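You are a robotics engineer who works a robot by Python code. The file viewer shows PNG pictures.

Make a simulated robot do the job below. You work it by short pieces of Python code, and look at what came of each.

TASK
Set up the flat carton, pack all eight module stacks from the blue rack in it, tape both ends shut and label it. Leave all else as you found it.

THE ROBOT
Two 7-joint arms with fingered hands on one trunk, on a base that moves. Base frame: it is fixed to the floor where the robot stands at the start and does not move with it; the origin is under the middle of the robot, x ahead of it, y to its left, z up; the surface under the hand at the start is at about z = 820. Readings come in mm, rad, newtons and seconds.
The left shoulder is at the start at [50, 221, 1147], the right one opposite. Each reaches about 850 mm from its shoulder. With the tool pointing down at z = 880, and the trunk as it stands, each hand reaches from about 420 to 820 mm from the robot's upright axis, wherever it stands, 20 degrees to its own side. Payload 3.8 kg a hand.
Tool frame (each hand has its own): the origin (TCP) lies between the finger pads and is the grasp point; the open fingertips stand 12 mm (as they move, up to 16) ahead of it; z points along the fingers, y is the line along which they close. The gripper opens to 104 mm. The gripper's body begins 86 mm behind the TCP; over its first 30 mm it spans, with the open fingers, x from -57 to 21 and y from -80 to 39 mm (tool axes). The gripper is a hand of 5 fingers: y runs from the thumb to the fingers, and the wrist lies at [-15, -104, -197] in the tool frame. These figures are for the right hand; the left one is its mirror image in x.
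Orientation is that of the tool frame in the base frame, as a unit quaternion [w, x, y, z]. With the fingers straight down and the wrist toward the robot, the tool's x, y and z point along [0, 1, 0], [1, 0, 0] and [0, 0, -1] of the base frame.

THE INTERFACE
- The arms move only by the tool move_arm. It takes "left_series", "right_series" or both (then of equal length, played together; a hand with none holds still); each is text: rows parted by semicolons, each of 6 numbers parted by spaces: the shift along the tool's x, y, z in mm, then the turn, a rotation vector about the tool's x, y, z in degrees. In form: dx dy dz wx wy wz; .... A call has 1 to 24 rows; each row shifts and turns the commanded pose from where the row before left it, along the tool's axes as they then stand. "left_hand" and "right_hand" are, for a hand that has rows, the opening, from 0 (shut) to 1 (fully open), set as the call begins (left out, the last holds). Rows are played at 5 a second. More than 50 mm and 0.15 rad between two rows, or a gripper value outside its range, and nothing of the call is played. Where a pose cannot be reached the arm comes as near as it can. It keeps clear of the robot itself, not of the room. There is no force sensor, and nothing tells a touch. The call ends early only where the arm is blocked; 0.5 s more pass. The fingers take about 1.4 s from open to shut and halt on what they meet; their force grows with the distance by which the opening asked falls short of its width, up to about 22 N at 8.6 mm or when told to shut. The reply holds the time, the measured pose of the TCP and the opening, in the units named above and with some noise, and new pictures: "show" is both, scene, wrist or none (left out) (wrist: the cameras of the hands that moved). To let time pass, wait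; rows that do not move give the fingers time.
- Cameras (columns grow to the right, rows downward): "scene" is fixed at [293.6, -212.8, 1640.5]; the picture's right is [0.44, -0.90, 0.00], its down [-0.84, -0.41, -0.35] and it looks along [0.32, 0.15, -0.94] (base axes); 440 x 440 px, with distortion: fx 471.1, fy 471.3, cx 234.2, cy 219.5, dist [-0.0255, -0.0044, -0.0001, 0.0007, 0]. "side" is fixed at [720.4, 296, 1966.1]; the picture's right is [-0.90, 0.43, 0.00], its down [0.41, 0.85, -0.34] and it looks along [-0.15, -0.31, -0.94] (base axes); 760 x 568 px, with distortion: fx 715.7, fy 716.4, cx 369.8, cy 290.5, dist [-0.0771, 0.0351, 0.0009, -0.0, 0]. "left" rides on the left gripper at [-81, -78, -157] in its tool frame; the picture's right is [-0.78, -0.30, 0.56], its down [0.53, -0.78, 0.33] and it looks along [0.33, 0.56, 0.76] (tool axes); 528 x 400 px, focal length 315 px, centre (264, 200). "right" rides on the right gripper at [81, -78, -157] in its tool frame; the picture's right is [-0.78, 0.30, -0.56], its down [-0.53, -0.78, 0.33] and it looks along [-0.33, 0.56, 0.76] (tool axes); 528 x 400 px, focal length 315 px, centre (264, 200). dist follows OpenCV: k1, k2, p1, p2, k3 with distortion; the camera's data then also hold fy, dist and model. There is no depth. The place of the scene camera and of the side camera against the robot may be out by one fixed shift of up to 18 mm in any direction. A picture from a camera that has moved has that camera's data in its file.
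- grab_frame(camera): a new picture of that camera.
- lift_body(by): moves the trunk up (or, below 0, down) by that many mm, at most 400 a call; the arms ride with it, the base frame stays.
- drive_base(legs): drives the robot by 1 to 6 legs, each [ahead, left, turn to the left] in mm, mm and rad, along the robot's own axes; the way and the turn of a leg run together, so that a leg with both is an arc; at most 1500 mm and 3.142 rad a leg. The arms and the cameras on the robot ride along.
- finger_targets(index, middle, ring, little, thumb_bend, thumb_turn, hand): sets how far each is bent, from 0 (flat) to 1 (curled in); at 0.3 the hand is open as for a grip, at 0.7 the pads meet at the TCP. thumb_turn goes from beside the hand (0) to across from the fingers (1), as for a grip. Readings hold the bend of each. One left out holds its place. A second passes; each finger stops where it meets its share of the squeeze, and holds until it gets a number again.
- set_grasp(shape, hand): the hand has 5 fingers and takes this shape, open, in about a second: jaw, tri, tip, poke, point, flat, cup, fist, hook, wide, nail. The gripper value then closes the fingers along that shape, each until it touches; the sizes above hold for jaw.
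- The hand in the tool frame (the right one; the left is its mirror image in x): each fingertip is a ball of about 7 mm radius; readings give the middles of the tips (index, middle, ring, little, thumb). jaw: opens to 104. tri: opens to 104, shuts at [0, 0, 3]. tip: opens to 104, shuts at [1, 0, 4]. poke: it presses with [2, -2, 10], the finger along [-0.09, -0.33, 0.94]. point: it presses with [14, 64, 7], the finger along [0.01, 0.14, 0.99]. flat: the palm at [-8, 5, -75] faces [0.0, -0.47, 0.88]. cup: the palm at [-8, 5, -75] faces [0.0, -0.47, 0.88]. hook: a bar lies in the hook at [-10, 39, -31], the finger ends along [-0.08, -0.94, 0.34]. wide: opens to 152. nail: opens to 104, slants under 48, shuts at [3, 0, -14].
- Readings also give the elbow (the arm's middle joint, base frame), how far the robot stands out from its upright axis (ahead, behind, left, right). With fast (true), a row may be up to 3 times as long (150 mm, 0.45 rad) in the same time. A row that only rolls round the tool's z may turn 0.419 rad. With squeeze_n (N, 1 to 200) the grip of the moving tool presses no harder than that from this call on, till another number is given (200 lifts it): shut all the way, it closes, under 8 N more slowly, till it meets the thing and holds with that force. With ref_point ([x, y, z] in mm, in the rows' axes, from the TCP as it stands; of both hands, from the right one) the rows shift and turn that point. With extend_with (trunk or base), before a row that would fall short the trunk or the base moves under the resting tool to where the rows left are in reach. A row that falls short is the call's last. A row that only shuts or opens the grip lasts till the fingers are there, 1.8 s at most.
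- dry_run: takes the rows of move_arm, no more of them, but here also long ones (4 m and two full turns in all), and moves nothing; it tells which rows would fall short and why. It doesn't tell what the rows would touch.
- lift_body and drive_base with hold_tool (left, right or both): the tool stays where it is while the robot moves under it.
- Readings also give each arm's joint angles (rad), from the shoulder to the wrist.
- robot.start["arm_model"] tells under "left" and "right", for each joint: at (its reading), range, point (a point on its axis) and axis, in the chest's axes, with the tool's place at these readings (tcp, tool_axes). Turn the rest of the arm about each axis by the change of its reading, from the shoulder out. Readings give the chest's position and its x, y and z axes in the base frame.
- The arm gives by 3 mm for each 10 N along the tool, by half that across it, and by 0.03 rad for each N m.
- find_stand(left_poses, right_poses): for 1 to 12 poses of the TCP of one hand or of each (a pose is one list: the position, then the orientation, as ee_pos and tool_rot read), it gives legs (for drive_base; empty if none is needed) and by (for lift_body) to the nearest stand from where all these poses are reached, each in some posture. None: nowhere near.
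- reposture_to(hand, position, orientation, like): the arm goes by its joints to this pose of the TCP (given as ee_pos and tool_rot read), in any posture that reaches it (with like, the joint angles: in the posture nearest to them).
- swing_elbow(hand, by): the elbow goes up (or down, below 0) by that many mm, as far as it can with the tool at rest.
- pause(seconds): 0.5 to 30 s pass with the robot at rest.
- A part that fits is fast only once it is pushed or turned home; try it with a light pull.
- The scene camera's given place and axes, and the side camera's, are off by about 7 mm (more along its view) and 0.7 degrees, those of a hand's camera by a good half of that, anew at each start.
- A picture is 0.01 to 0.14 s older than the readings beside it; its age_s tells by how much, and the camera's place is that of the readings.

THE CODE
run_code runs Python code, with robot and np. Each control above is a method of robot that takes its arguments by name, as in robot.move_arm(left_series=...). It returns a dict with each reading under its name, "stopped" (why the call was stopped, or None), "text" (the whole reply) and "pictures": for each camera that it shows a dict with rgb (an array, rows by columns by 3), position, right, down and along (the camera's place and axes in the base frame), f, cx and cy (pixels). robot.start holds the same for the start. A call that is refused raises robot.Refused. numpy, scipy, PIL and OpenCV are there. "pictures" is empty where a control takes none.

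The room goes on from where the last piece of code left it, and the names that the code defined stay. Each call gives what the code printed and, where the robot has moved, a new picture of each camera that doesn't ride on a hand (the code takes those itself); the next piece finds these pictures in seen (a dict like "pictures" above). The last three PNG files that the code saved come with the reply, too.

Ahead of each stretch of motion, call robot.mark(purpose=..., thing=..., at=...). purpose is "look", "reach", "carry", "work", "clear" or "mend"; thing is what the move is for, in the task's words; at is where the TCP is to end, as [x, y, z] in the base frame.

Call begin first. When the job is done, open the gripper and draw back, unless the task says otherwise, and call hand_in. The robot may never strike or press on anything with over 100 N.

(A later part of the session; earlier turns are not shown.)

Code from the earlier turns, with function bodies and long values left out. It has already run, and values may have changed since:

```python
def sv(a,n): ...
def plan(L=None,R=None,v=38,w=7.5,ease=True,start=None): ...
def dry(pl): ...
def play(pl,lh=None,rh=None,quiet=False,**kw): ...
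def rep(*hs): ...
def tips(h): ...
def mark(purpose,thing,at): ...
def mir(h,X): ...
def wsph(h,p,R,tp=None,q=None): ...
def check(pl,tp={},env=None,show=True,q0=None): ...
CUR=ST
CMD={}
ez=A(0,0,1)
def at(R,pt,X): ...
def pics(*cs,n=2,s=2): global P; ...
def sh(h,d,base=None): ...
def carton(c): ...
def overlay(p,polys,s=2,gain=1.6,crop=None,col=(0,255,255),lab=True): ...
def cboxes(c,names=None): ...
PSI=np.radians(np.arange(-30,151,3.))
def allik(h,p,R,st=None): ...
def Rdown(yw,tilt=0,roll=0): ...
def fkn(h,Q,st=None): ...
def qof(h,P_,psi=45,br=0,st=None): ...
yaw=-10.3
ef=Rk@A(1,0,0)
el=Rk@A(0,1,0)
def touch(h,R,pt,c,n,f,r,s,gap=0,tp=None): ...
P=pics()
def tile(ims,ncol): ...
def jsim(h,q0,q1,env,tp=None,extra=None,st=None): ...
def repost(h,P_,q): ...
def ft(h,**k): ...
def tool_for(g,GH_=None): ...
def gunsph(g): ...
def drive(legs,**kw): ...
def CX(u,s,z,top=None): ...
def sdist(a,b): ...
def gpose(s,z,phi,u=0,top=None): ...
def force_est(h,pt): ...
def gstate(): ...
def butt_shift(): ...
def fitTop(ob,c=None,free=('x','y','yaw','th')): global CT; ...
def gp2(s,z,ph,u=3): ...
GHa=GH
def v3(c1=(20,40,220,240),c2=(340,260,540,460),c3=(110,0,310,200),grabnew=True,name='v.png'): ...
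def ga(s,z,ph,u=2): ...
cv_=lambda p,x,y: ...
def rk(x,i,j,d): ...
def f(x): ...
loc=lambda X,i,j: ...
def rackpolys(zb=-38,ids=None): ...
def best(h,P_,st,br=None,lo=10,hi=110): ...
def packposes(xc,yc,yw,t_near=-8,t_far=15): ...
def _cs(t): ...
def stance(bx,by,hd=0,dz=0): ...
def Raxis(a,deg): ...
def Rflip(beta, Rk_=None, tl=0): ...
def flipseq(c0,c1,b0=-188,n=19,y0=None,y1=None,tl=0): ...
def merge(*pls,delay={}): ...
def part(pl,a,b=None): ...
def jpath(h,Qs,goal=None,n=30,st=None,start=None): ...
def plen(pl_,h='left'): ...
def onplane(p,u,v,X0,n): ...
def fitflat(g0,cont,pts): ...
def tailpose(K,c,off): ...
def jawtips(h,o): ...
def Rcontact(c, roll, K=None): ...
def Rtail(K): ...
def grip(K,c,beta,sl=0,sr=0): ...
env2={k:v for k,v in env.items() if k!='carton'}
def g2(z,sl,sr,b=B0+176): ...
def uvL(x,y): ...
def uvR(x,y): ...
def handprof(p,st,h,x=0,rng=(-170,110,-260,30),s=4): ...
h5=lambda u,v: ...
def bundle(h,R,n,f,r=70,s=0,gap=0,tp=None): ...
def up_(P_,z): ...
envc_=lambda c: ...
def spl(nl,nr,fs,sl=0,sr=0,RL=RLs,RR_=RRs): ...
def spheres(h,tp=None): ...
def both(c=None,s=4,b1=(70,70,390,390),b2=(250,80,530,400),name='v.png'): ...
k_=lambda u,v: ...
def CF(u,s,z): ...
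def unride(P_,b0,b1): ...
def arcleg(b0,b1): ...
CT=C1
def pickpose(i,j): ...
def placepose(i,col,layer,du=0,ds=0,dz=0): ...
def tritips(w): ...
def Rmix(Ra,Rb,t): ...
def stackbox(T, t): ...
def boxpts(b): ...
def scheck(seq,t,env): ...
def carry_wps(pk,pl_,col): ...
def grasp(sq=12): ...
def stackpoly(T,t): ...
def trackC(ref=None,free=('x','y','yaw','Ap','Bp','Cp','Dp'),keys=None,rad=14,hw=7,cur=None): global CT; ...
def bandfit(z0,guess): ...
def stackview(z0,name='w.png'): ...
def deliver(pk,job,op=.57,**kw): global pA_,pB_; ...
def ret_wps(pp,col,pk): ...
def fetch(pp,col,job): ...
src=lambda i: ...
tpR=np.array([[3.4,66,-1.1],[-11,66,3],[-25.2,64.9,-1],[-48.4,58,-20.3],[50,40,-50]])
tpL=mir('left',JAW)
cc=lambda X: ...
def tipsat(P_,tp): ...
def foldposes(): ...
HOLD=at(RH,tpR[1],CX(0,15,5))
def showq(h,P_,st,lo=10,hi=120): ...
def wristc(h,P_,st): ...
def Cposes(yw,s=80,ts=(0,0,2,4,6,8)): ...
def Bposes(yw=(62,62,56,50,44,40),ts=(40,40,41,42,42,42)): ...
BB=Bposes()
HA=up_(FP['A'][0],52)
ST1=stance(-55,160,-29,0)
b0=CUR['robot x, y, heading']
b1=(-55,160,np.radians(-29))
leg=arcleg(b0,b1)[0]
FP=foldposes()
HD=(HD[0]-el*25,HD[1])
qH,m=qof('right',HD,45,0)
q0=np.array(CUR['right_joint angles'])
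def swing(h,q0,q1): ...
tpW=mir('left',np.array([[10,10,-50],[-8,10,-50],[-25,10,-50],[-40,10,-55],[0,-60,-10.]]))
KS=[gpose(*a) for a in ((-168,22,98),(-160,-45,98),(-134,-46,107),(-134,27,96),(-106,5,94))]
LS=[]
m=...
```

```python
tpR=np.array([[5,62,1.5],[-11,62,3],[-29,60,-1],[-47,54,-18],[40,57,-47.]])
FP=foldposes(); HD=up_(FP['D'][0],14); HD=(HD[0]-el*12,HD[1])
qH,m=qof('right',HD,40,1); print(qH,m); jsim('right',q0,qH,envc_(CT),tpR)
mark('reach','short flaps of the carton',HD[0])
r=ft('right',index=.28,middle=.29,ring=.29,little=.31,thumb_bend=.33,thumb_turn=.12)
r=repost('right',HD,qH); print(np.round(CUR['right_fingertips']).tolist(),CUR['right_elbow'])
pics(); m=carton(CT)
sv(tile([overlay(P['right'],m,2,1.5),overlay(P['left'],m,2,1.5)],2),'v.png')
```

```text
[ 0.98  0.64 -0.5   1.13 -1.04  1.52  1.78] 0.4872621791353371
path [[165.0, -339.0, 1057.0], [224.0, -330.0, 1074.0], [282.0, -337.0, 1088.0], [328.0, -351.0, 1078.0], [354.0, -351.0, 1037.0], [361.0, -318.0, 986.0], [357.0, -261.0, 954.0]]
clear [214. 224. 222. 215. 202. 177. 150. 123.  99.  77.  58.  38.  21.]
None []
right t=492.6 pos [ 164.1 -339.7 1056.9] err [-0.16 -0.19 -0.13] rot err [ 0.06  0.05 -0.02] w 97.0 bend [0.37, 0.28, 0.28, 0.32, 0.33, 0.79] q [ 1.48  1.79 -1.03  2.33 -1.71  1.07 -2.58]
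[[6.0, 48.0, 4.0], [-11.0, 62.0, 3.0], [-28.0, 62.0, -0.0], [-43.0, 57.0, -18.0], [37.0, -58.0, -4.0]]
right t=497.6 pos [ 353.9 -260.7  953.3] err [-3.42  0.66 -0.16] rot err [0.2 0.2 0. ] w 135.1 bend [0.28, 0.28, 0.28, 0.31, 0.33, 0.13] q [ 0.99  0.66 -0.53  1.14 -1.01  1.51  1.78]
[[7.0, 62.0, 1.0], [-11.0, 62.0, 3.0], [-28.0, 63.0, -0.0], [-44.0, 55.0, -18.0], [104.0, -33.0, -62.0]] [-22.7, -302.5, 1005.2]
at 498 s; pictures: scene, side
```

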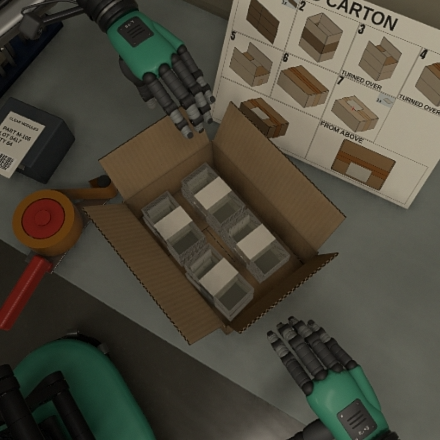

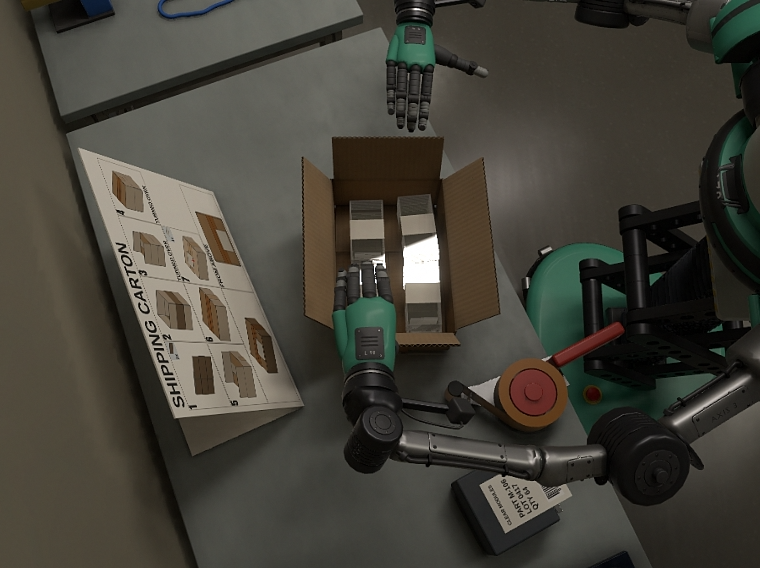

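View /workdir/runs/start0/v.png

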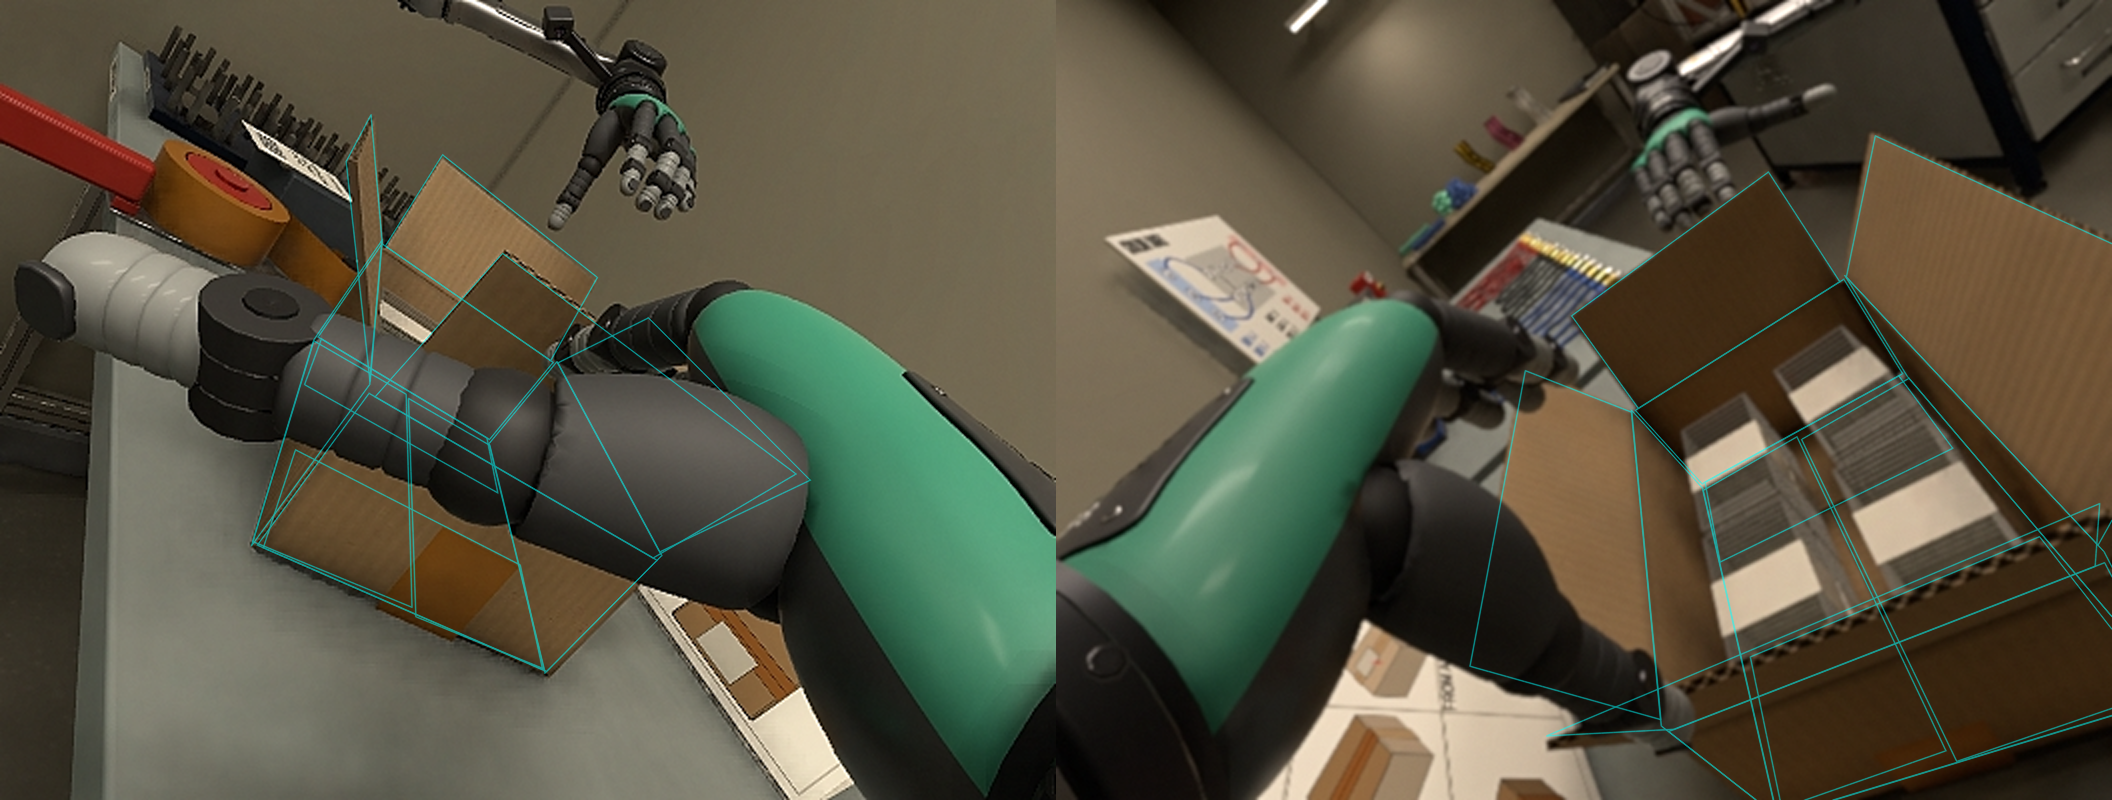

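```python
tpR=np.array(CUR['right_fingertips'],float); FP=foldposes()
LA=FP['A'][:5]+[up_(FP['A'][5],-2)]; RDp=[FP['D'][1],touch('right',Rdown(yaw+84,38),tpR[1],CT,'Dp',-5,66,-36,0,tpR)]+[touch('right',Rdown(yaw+84,t),tpR[1],CT,'Dp',f,66,-36,0,tpR) for f,t in ((20,37),(48,35),(75,33),(93,32))]
pl=plan(LA,RDp,v=[20,12,16,16,16,13],w=5)
Ec={**env2,**cboxes(CT,['A','B','C','D','Bp','Cp'])}
_=check(pl,tp={'left':tpL,'right':tpR},env=Ec); d=dry(pl); print(d)
assert 'every' in d
mark('work','short flaps of the carton',LA[-1][0]); play(pl)
print(cc(tips('left')).round().tolist(),cc(tips('right')).round().tolist())
CT['f'].update(Ap=92,Dp=93); pics(); m=carton(CT)
sv(tile([overlay(P['scene'],m,3,1.7,(70,70,370,370)),overlay(P['side'],m,3,1.7,(250,90,550,390)),overlay(P['left'],m,2,1.5)],3),'v.png')
```

```text
left 17 rows, ik err 0.3 q [ 1.51  0.39 -1.21  0.95  1.79 -1.32 -1.01] {'C': (23, 'tip', 16), 'Cp': (19, 'tip', 16)}
right 17 rows, ik err 0.2 q [ 0.92  0.5  -0.64  1.27 -1.23  1.28  1.87] {'D': (42, 'palm', 16), 'B': (31, 'tip', 16), 'Bp': (31, 'tip', 15)}
hand-hand 15 at row 16
every row is in reach
left t=501.6 pos [525.7 -80.2 931.2] err [-0.09  0.45  3.14] rot err [-0.11  0.02 -0.08] w 100.3 bend [0.31, 0.31, 0.3, 0.3, 0.31, 0.97] q [ 1.48  0.38 -1.13  0.95  1.72 -1.36 -1.  ]
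right t=501.6 pos [ 405.8 -154.5  895.7] err [-1.12  0.83  0.8 ] rot err [ 0.37 -0.3  -0.03] w 135.3 bend [0.28, 0.27, 0.28, 0.31, 0.33, 0.13] q [ 0.94  0.52 -0.67  1.28 -1.2   1.26  1.86]
[[23.0, -59.0, 3.0], [40.0, -59.0, 1.0], [55.0, -60.0, 5.0], [72.0, -58.0, 24.0], [28.0, 58.0, 4.0]] [[-52.0, -63.0, 1.0], [-33.0, -62.0, 0.0], [-18.0, -67.0, 4.0], [-4.0, -85.0, 15.0], [-162.0, -167.0, 5.0]]
at 502 s; pictures: scene, side
```

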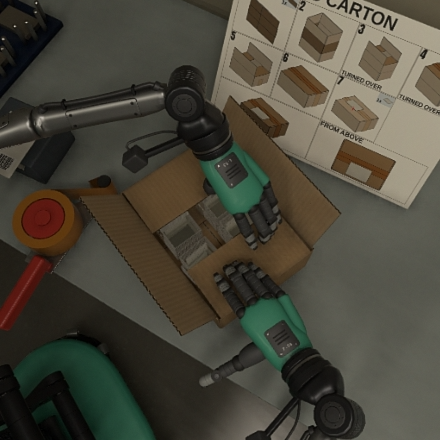

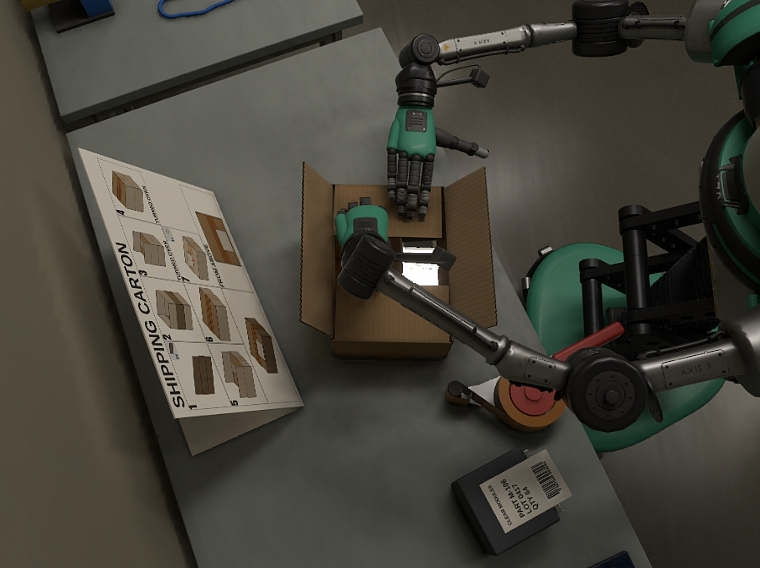

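View /workdir/runs/start0/v.png

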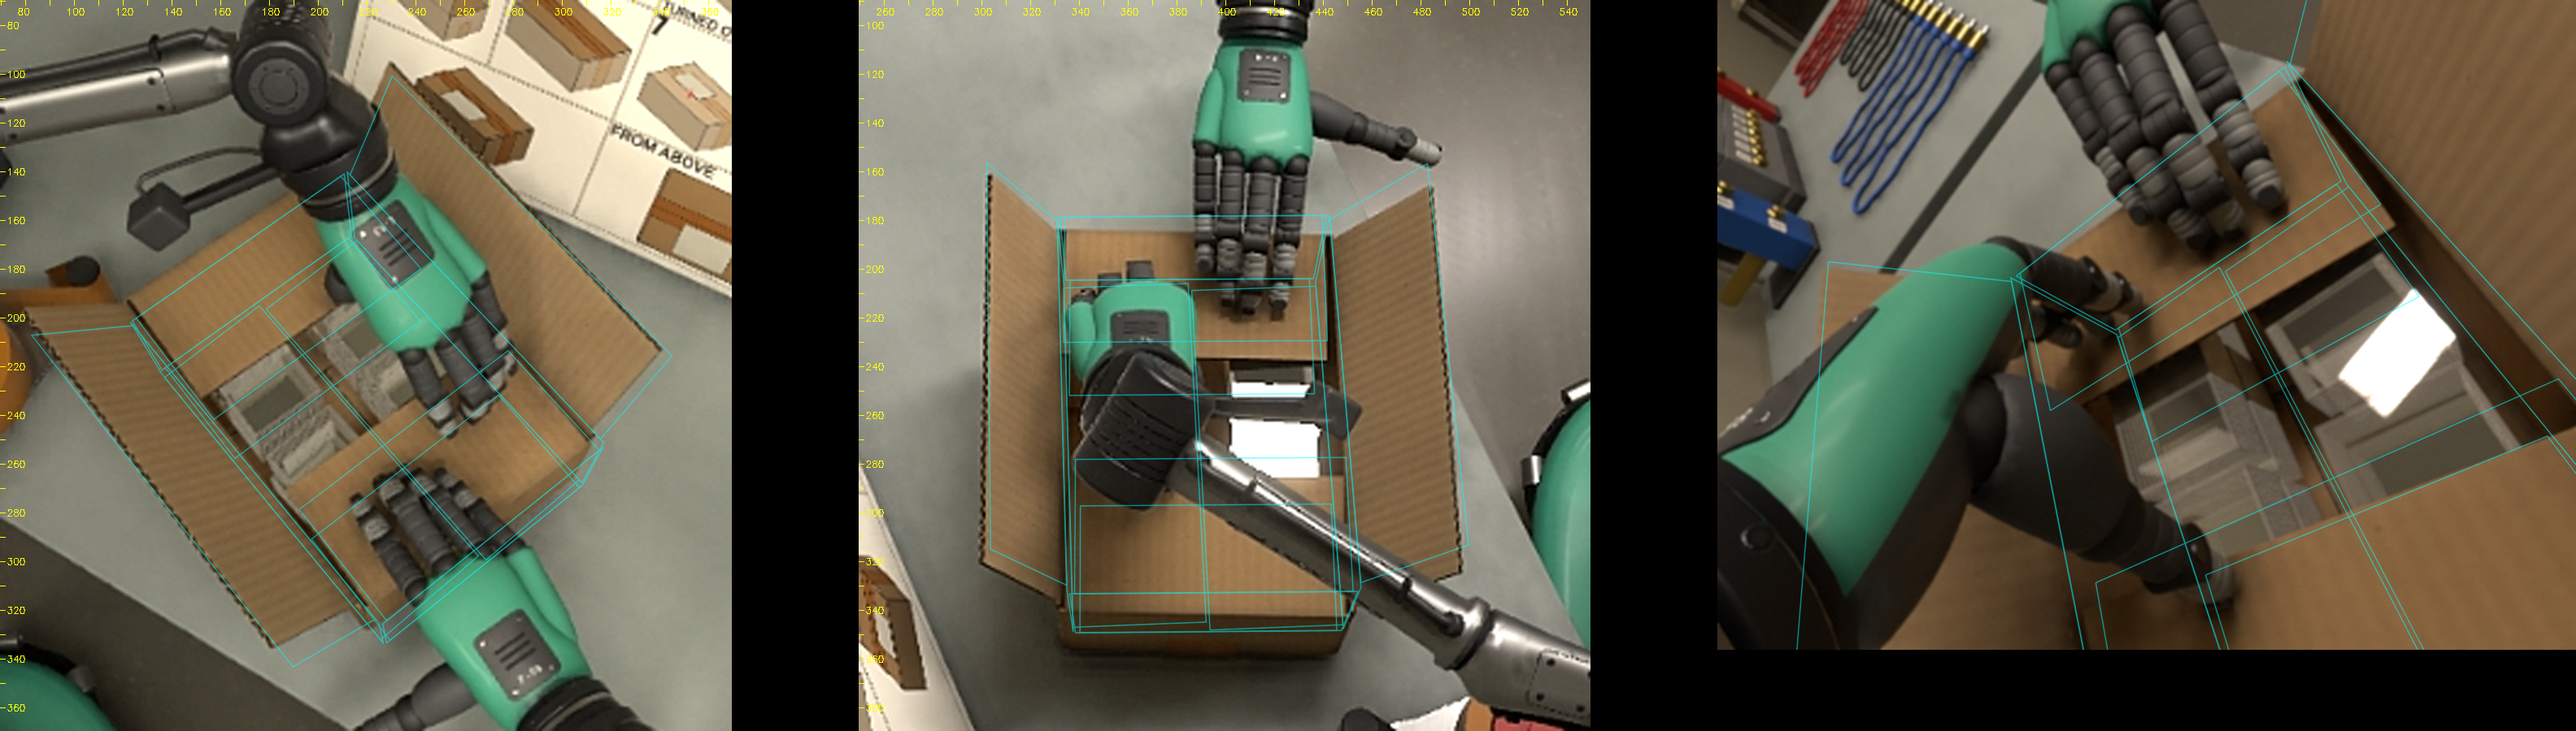

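```python
c_=dict(CT); c_['t']=CT['t']+el*12; CT=c_
trackC(free=('x','y','yaw','Bp','Cp'),keys=[(n,i) for n in ('Bp','Cp') for i in (2,3)])
print(cc(tips('left')).round().tolist(),cc(tips('right')).round().tolist(),force_est('left',tips('left')[[0,4]].mean(0)))
m={k:v for k,v in carton(CT).items() if k[-1]=='p'}
sv(tile([overlay(P['scene'],m,3,1.7,(70,70,370,370)),overlay(P['side'],m,3,1.7,(250,90,550,390))],2),'v.png'); sv(overlay(P['left'],m,2.5,1.5),'w.png')
```

```text
6 corners fit rms 0.20 t [506.31 -58.03 872.  ] th 88.2 {'x': 1.8, 'y': -0.7, 'yaw': -1.6, 'Bp': 0.3, 'Cp': -0.6}
yaw -25.2 [506.31 -58.03 872.  ] {'Am': 90, 'Dm': 90, 'Bm': 90, 'Cm': 90, 'Bp': np.float64(-37.297523550620916), 'Cp': np.float64(-27.333041222114794), 'Ap': 92, 'Dp': 93} 88.2
[[23.0, -70.0, 3.0], [40.0, -70.0, 1.0], [55.0, -71.0, 5.0], [72.0, -68.0, 24.0], [24.0, 46.0, 4.0]] [[-52.0, -76.0, 1.0], [-33.0, -75.0, 0.0], [-18.0, -79.0, 4.0], [-3.0, -97.0, 15.0], [-159.0, -184.0, 5.0]] (array([-0.07,  0.01, -0.05]), array([-0.14, -0.2 ,  0.13]))
at 502 s; pictures: v.png, w.png
```

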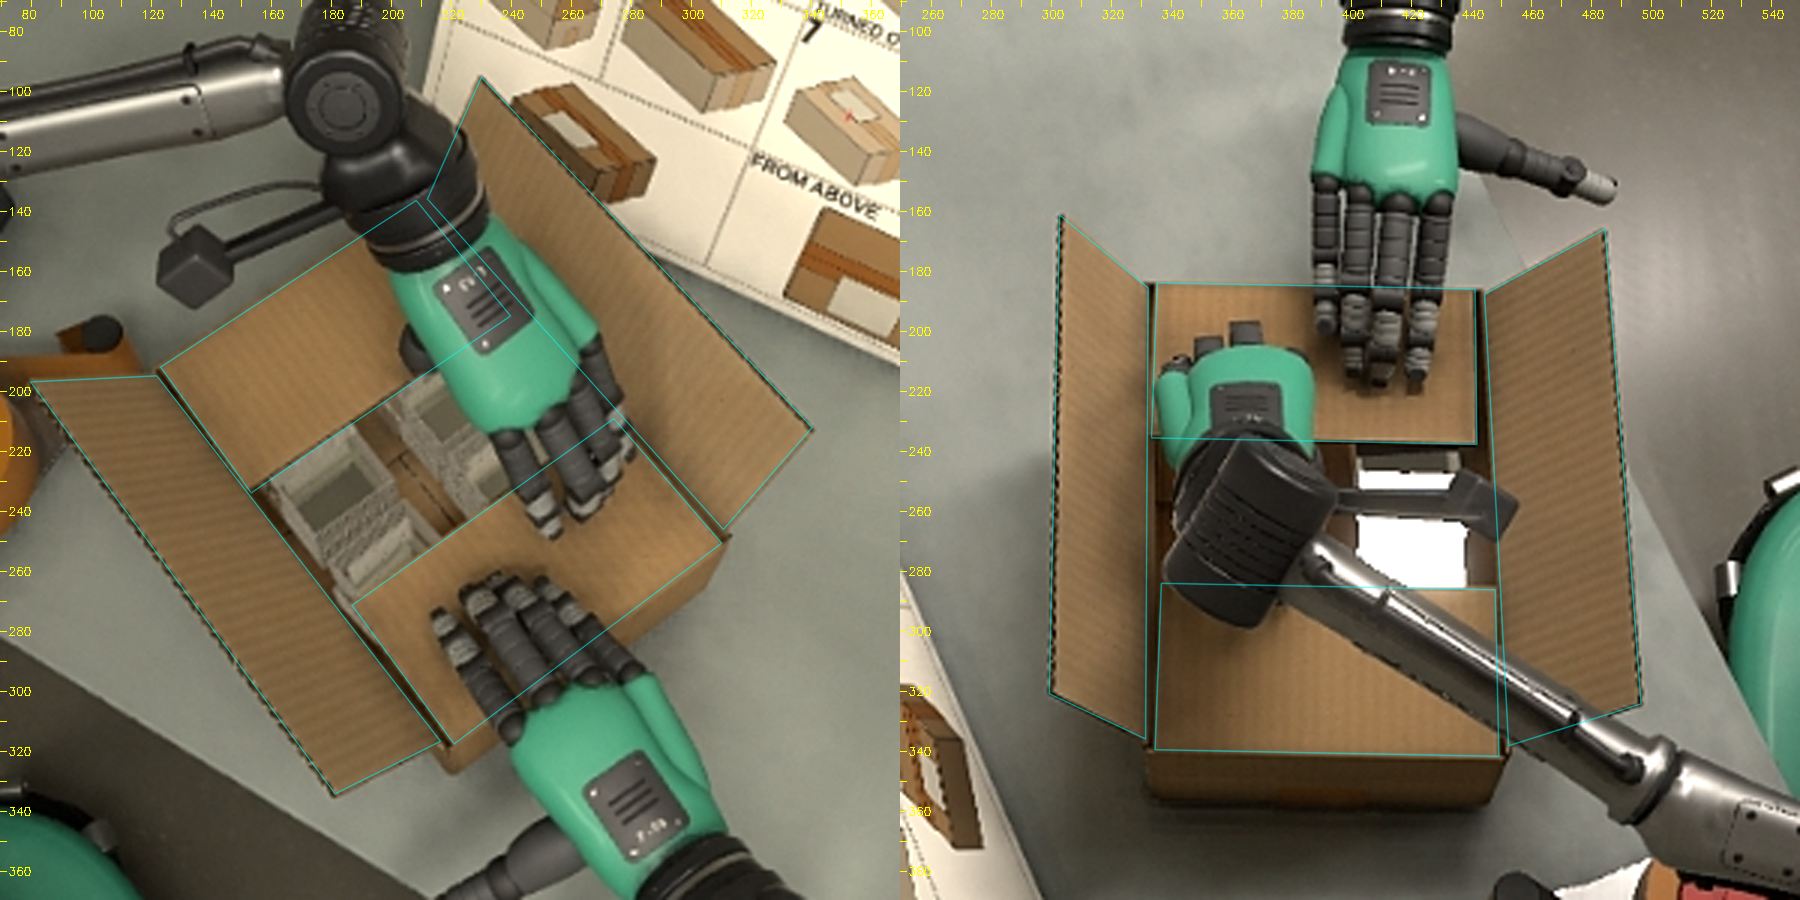

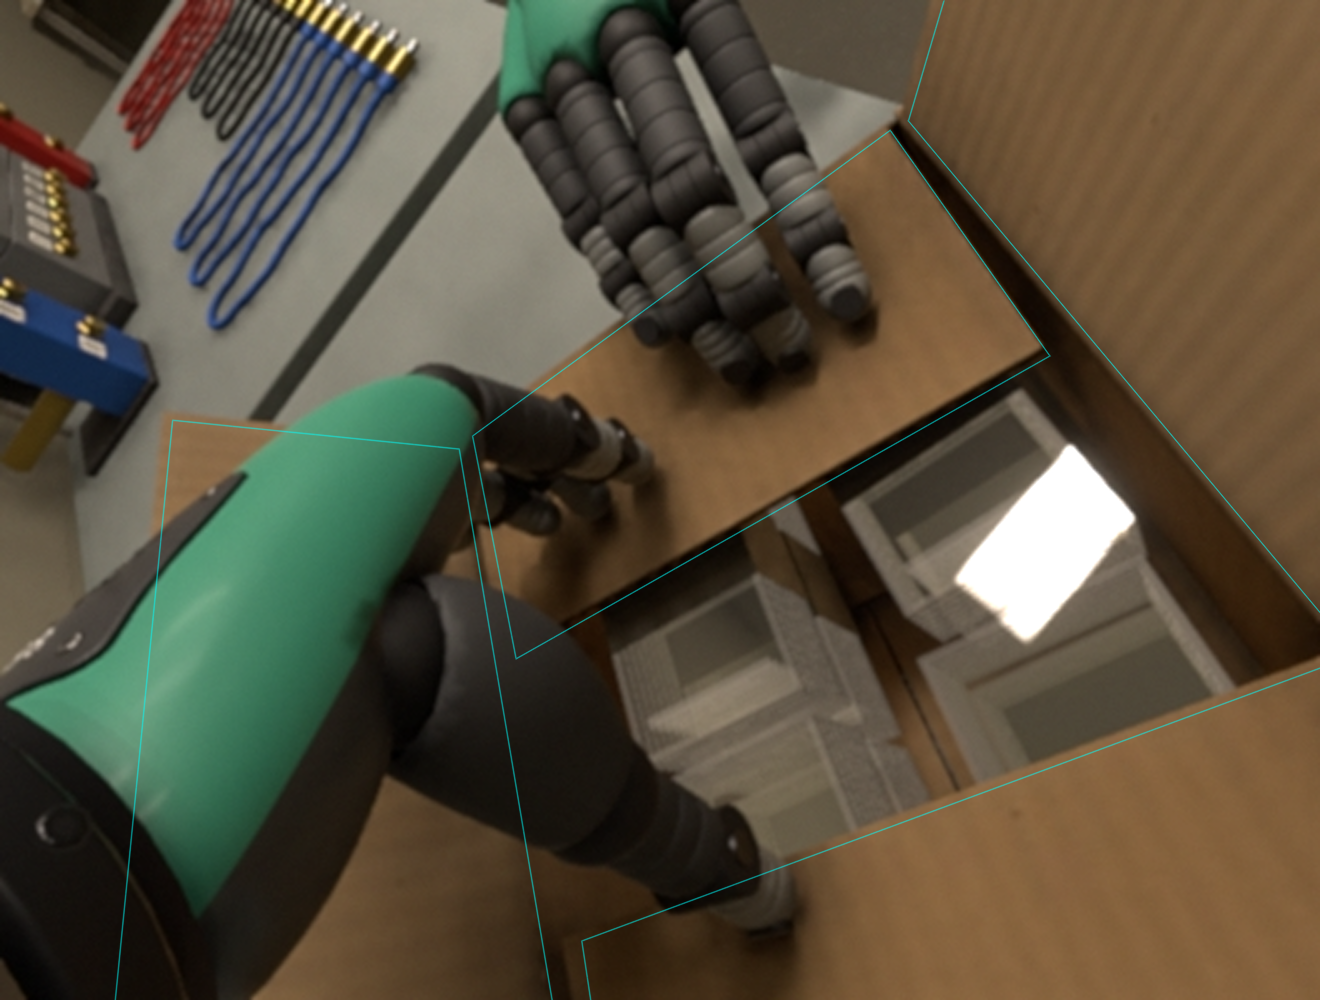

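```python
def Bposes(yw=(60,60,57,54,51,48),ts=(38,38,39,40,41,41),s=22):
    f0=CT['f']['Bp']
    return [touch('right',Rdown(yaw+y,t),tpR[2],CT,'Bp',f,r,s,g,tpR) for y,t,(f,r,g) in zip(yw,ts,((f0,72,13),(f0,72,0),(-6,72,0),(26,73,0),(58,74,0),(90,75,0)))]
BB=Bposes()
for w in BB: print('  ',tipsat(w,tpR).round().astype(int).tolist())
r0=CMD['right']; l1=sh('left',el*10+ez*0.5)
Rw=[(r0[0]+ez*30-ef*4-el*6,r0[1]),at(Rdown(yaw+78,33),tpR[1],CX(-80,-66,84)),at(Rdown(yaw+68,35),tpR[1],CX(-160,-10,92)),at(Rdown(yaw+62,37),tpR[1],CX(-192,26,58)),BB[0]]
pR=plan(R=Rw,v=[18,30,34,28,18],w=6); pL=plan(L=[l1],v=4,ease=False)
pl=merge(pL,pR,delay={'right':2})
Ec={**env2,**cboxes(CT,['B','Bp','Cp'])}
o=check(pl,tp={'left':tpL,'right':tpR},env=Ec); print(dry(pl))
p2=plan(R=BB[1:],v=[12,16,16,16,12],w=5,start={'right':BB[0]}); o2=check(p2,tp={'left':tpL,'right':tpR},env={**env2,**cboxes(CT,['B'])},q0={'right':o['right'][-1]})
print(dry({'right':pl['right']+p2['right']}))
```

```text
[[-198, 43, 28], [-182, 35, 26], [-168, 25, 29], [-163, 2, 39], [-339, -8, 19]]
   [[-186, 43, 37], [-170, 35, 35], [-156, 25, 38], [-151, 2, 48], [-327, -8, 28]]
   [[-141, 44, 66], [-126, 36, 64], [-112, 25, 67], [-108, 2, 77], [-285, 1, 55]]
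   [[-95, 46, 65], [-80, 36, 64], [-67, 25, 66], [-65, 1, 76], [-241, 11, 53]]
   [[-60, 47, 42], [-46, 37, 41], [-33, 25, 44], [-32, 1, 52], [-207, 20, 28]]
   [[-42, 49, 7], [-28, 38, 6], [-16, 25, 9], [-16, 1, 17], [-190, 29, -7]]
left 15 rows, ik err 0.1 q [ 1.47  0.39 -1.12  0.94  1.73 -1.36 -1.02] {'Cp': (19, 'tip', 0)}
right 15 rows, ik err 0.3 q [ 0.32  0.65 -0.68  2.33 -2.29  0.65  2.96] {'B': (31, 'tip', 0), 'Bp': (13, 'finger', 14)}
hand-hand 18 at row 0
every row is in reach
right 15 rows, ik err 0.3 q [ 0.53  0.37 -0.7   1.86 -2.39  0.54  2.95] {'B': (16, 'palm', 14)}
hand-hand 30 at row 14
every row is in reach
at 502 s; pictures: scene, side
```

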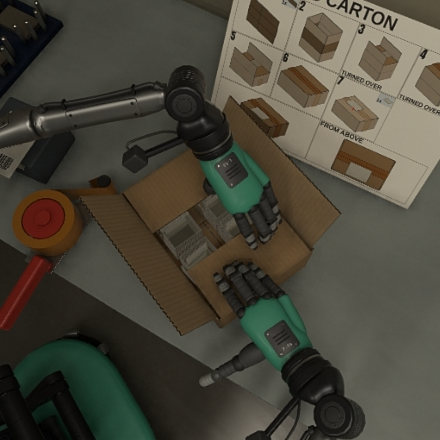

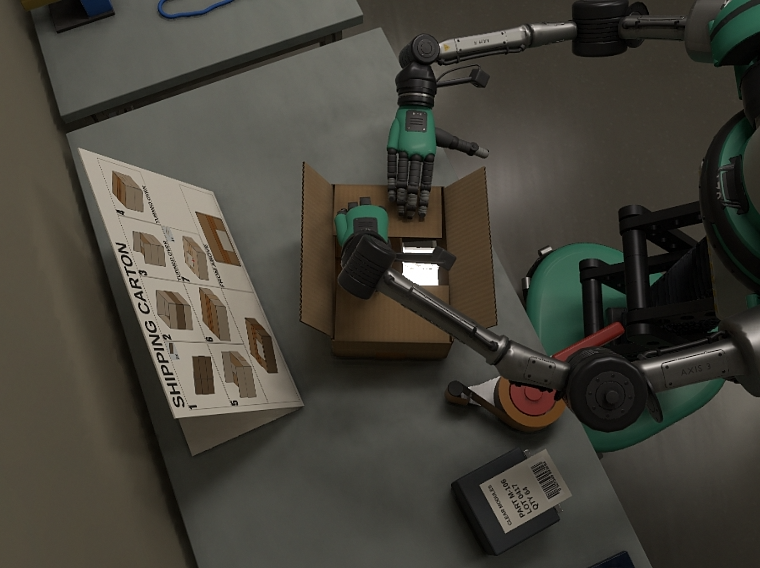

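```python
mark('reach','near long flap of the carton',BB[0][0]); r=play(pl)
if not r['stopped']:
    mark('work','near long flap of the carton',BB[-1][0]); play(p2); rep('left')
print(cc(tips('left')).round().tolist(),cc(tips('right')).round().tolist(),CUR['right_elbow'])
CT['f'].update(Bp=90); pics(); m={k:v for k,v in carton(CT).items() if k[-1]=='p'}
sv(tile([overlay(P['scene'],m,3,1.7,(70,70,370,370)),overlay(P['side'],m,3,1.7,(250,90,550,390))],2),'v.png'); sv(overlay(P['left'],m,2.5,1.5),'w.png')
```

```text
left t=505.9 pos [529.9 -72.2 931.9] err [-0.15 -0.6   3.34] rot err [-0.25 -0.07 -0.08] w 91.6 bend [0.31, 0.31, 0.3, 0.3, 0.38, 0.97] q [ 1.47  0.4  -1.12  0.95  1.72 -1.37 -1.02]
right t=505.9 pos [308.8  30.  916.7] err [ 0.21 -0.62  0.2 ] rot err [-0.03 -0.17  0.08] w 135.1 bend [0.28, 0.28, 0.28, 0.31, 0.33, 0.13] q [ 0.26  0.57 -0.62  2.33 -2.27  0.71  2.87]
right t=509.5 pos [449.5 -23.3 897.4] err [ 1.83 -2.14  4.2 ] rot err [ 0.3  -0.93 -0.03] w 135.1 bend [0.28, 0.28, 0.29, 0.3, 0.33, 0.13] q [ 0.38  0.16 -0.5   1.86 -2.35  0.69  2.65]
left t=509.5 pos [530.5 -71.7 930.1] err [ 0.45 -0.1   1.54] rot err [-0.34  0.07  0.03] w 97.0 bend [0.31, 0.3, 0.3, 0.3, 0.33, 0.97] q [ 1.47  0.4  -1.12  0.95  1.73 -1.36 -1.02]
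[[24.0, -60.0, 2.0], [41.0, -61.0, 1.0], [56.0, -61.0, 4.0], [73.0, -58.0, 24.0], [25.0, 58.0, 2.0]] [[-39.0, 47.0, 12.0], [-24.0, 36.0, 12.0], [-18.0, 25.0, 13.0], [-14.0, 0.0, 22.0], [-189.0, 27.0, -4.0]] [-53.0, -130.8, 867.9]
at 510 s; pictures: scene, side, v.png, w.png
```

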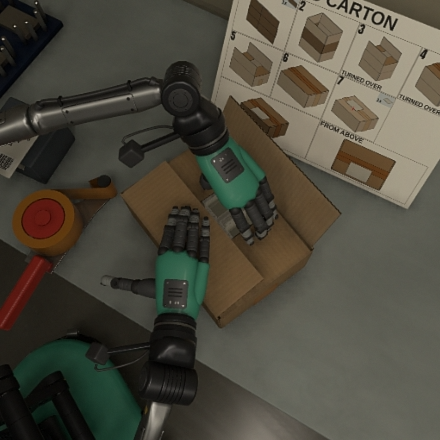

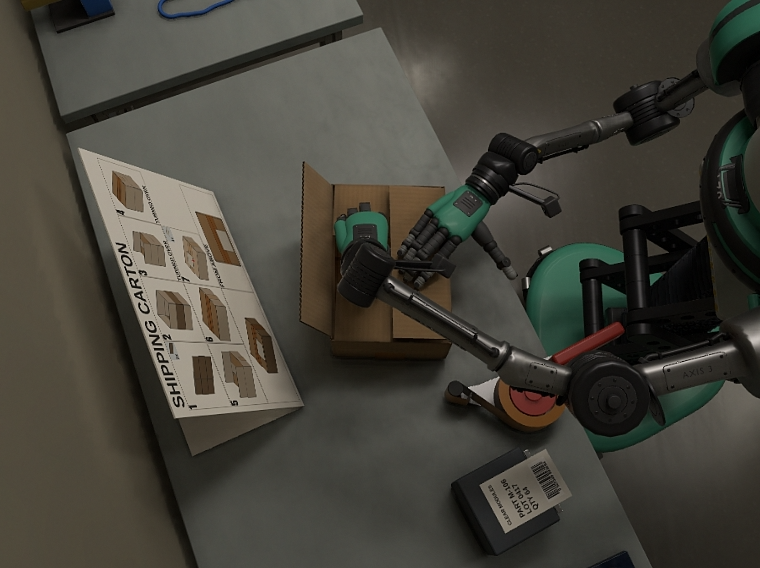

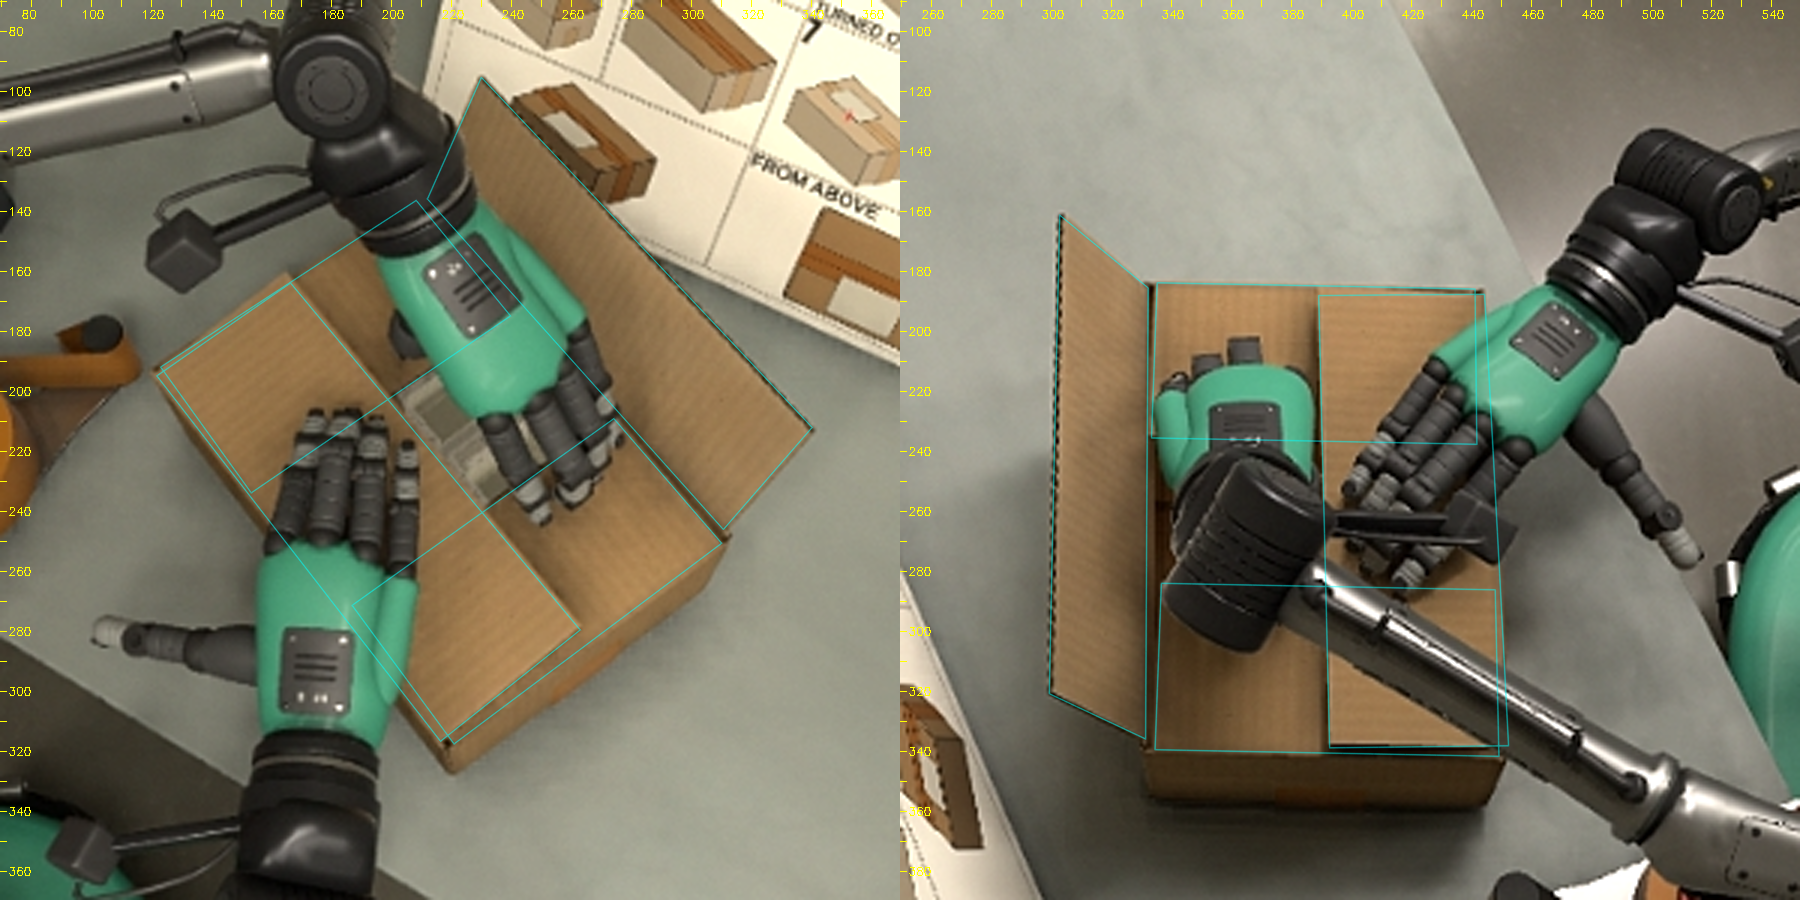

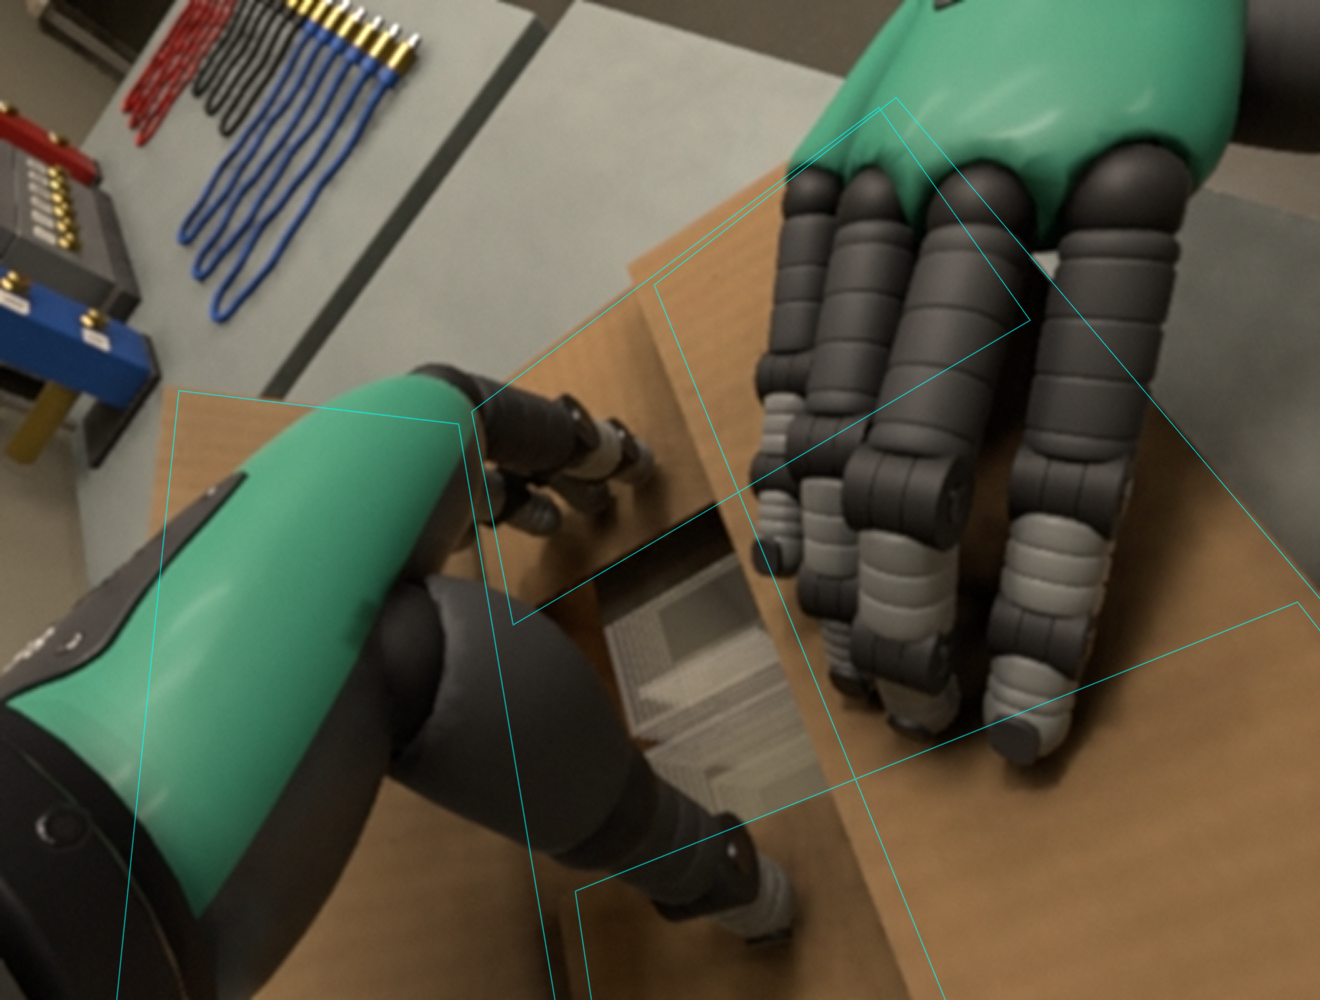

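```python
def Cposes(yw=-35,s=84,ts=(0,0,2,4,6,8)):
    f0=CT['f']['Cp']
    return [touch('left',Rdown(yaw+yw,t),tpL[0],CT,'Cp',f,r,s,g,tpL) for t,(f,r,g) in zip(ts,((f0,72,11),(f0,72,0),(2,70,0),(31,68,0),(60,65,0),(90,61,0)))]
CC=Cposes(); CC[-1]=up_(CC[-1],-3)
for w in CC: print('  ',tipsat(w,tpL).round().astype(int).tolist())
l0=CMD['left']
Lw=[(l0[0]+ez*36+el*3,l0[1]),at(Rdown(yaw-70,0),tpL[0],CX(56,0,90)),at(Rdown(yaw-45,0),tpL[0],CX(122,58,101)),at(Rdown(yaw-36,0),tpL[0],CX(149,78,80)),CC[0]]
pl=plan(L=Lw,v=[20,30,32,24,16],w=7)
Ec={**env2,**cboxes(CT,['Cp','Bp'])}
o=check(pl,tp={'left':tpL,'right':tpR},env=Ec)
p2=plan(L=CC[1:],v=[11,16,16,16,12],w=5,start={'left':CC[0]}); o2=check(p2,tp={'left':tpL,'right':tpR},env={**env2,**cboxes(CT,['A','Bp'])},q0={'left':o['left'][-1]})
d=dry({'left':pl['left']+p2['left']}); print(d)
```

```text
[[147, 81, 49], [157, 95, 48], [167, 108, 52], [173, 122, 71], [53, 154, 50]]
   [[137, 81, 54], [147, 95, 53], [157, 108, 57], [164, 122, 76], [43, 154, 55]]
   [[98, 81, 67], [107, 95, 66], [118, 109, 70], [123, 123, 89], [4, 154, 64]]
   [[64, 81, 60], [73, 95, 59], [84, 109, 63], [89, 123, 82], [-30, 154, 53]]
   [[39, 81, 37], [49, 95, 36], [59, 109, 40], [64, 124, 59], [-54, 154, 26]]
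   [[30, 81, 4], [40, 95, 3], [50, 109, 7], [54, 124, 25], [-63, 154, -12]]
left 13 rows, ik err 0.1 q [ 1.55  0.64 -1.18  1.09  1.41 -1.13 -0.16] {'Cp': (8, 'tip', 10), 'Bp': (20, 'tip', 0)}
hand-hand 38 at row 0
left 12 rows, ik err 0.1 q [ 1.3   1.09 -1.19  1.83  1.25 -0.85  0.21] {'gfront': (43, 'ttip', 11), 'Bp': (14, 'ttip', 11), 'A': (11, 'ttip', 11)}
hand-hand 59 at row 11
every row is in reach
at 510 s; pictures: scene, side
```

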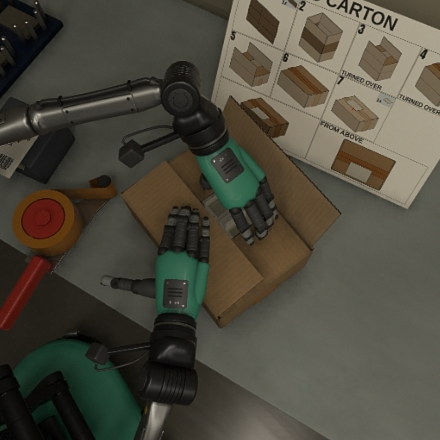

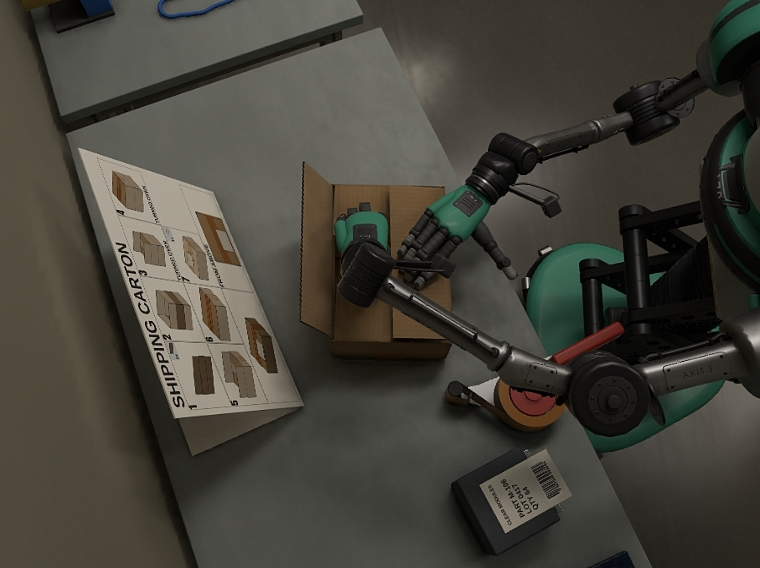

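```python
mark('reach','far long flap of the carton',CC[0][0]); r=play(pl)
if not r['stopped']:
    n=len(p2['left']); r0=CMD['right']; r1=sh('right',-ez*4)
    p2['right']=[(r0[0]+(r1[0]-r0[0])*min(1,(k+1)/4),r0[1]) for k in range(n)]
    mark('work','far long flap of the carton',CC[-1][0]); play(p2)
print(cc(tips('left')).round().tolist(),cc(tips('right')).round().tolist(),CUR['right_elbow'])
CT['f'].update(Bp=90,Cp=90); pics(); m={k:v for k,v in carton(CT).items() if k in('Bp','Cp')}
sv(tile([overlay(P['scene'],m,3,1.7,(70,70,370,370)),overlay(P['side'],m,3,1.7,(250,90,550,390))],2),'v.png'); sv(overlay(P['left'],m,2.5,1.5),'w.png')
```

```text
left t=512.8 pos [650.6   8.  978.5] err [0.96 0.94 0.24] rot err [ 0.02  0.36 -0.13] w 101.9 bend [0.3, 0.3, 0.3, 0.3, 0.29, 0.97] q [ 1.56  0.64 -1.19  1.09  1.42 -1.13 -0.16]
left t=515.7 pos [543.7  57.1 929.8] err [-0.45  0.48  5.25] rot err [-0.68 -0.41  0.21] w 101.5 bend [0.35, 0.3, 0.3, 0.3, 0.29, 0.97] q [ 1.32  1.11 -1.22  1.85  1.25 -0.83  0.22]
right t=515.7 pos [448.  -22.1 892.6] err [ 0.33 -0.94  3.4 ] rot err [ 0.36 -0.76  0.18] w 135.2 bend [0.28, 0.28, 0.29, 0.31, 0.33, 0.13] q [ 0.37  0.16 -0.5   1.85 -2.33  0.67  2.64]
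[[24.0, 85.0, 7.0], [41.0, 95.0, 9.0], [49.0, 108.0, 12.0], [54.0, 125.0, 31.0], [-64.0, 154.0, -7.0]] [[-42.0, 47.0, 8.0], [-25.0, 35.0, 4.0], [-16.0, 23.0, 7.0], [-16.0, 1.0, 17.0], [-190.0, 27.0, -8.0]] [-49.7, -128.5, 868.3]
at 516 s; pictures: scene, side, v.png, w.png
```

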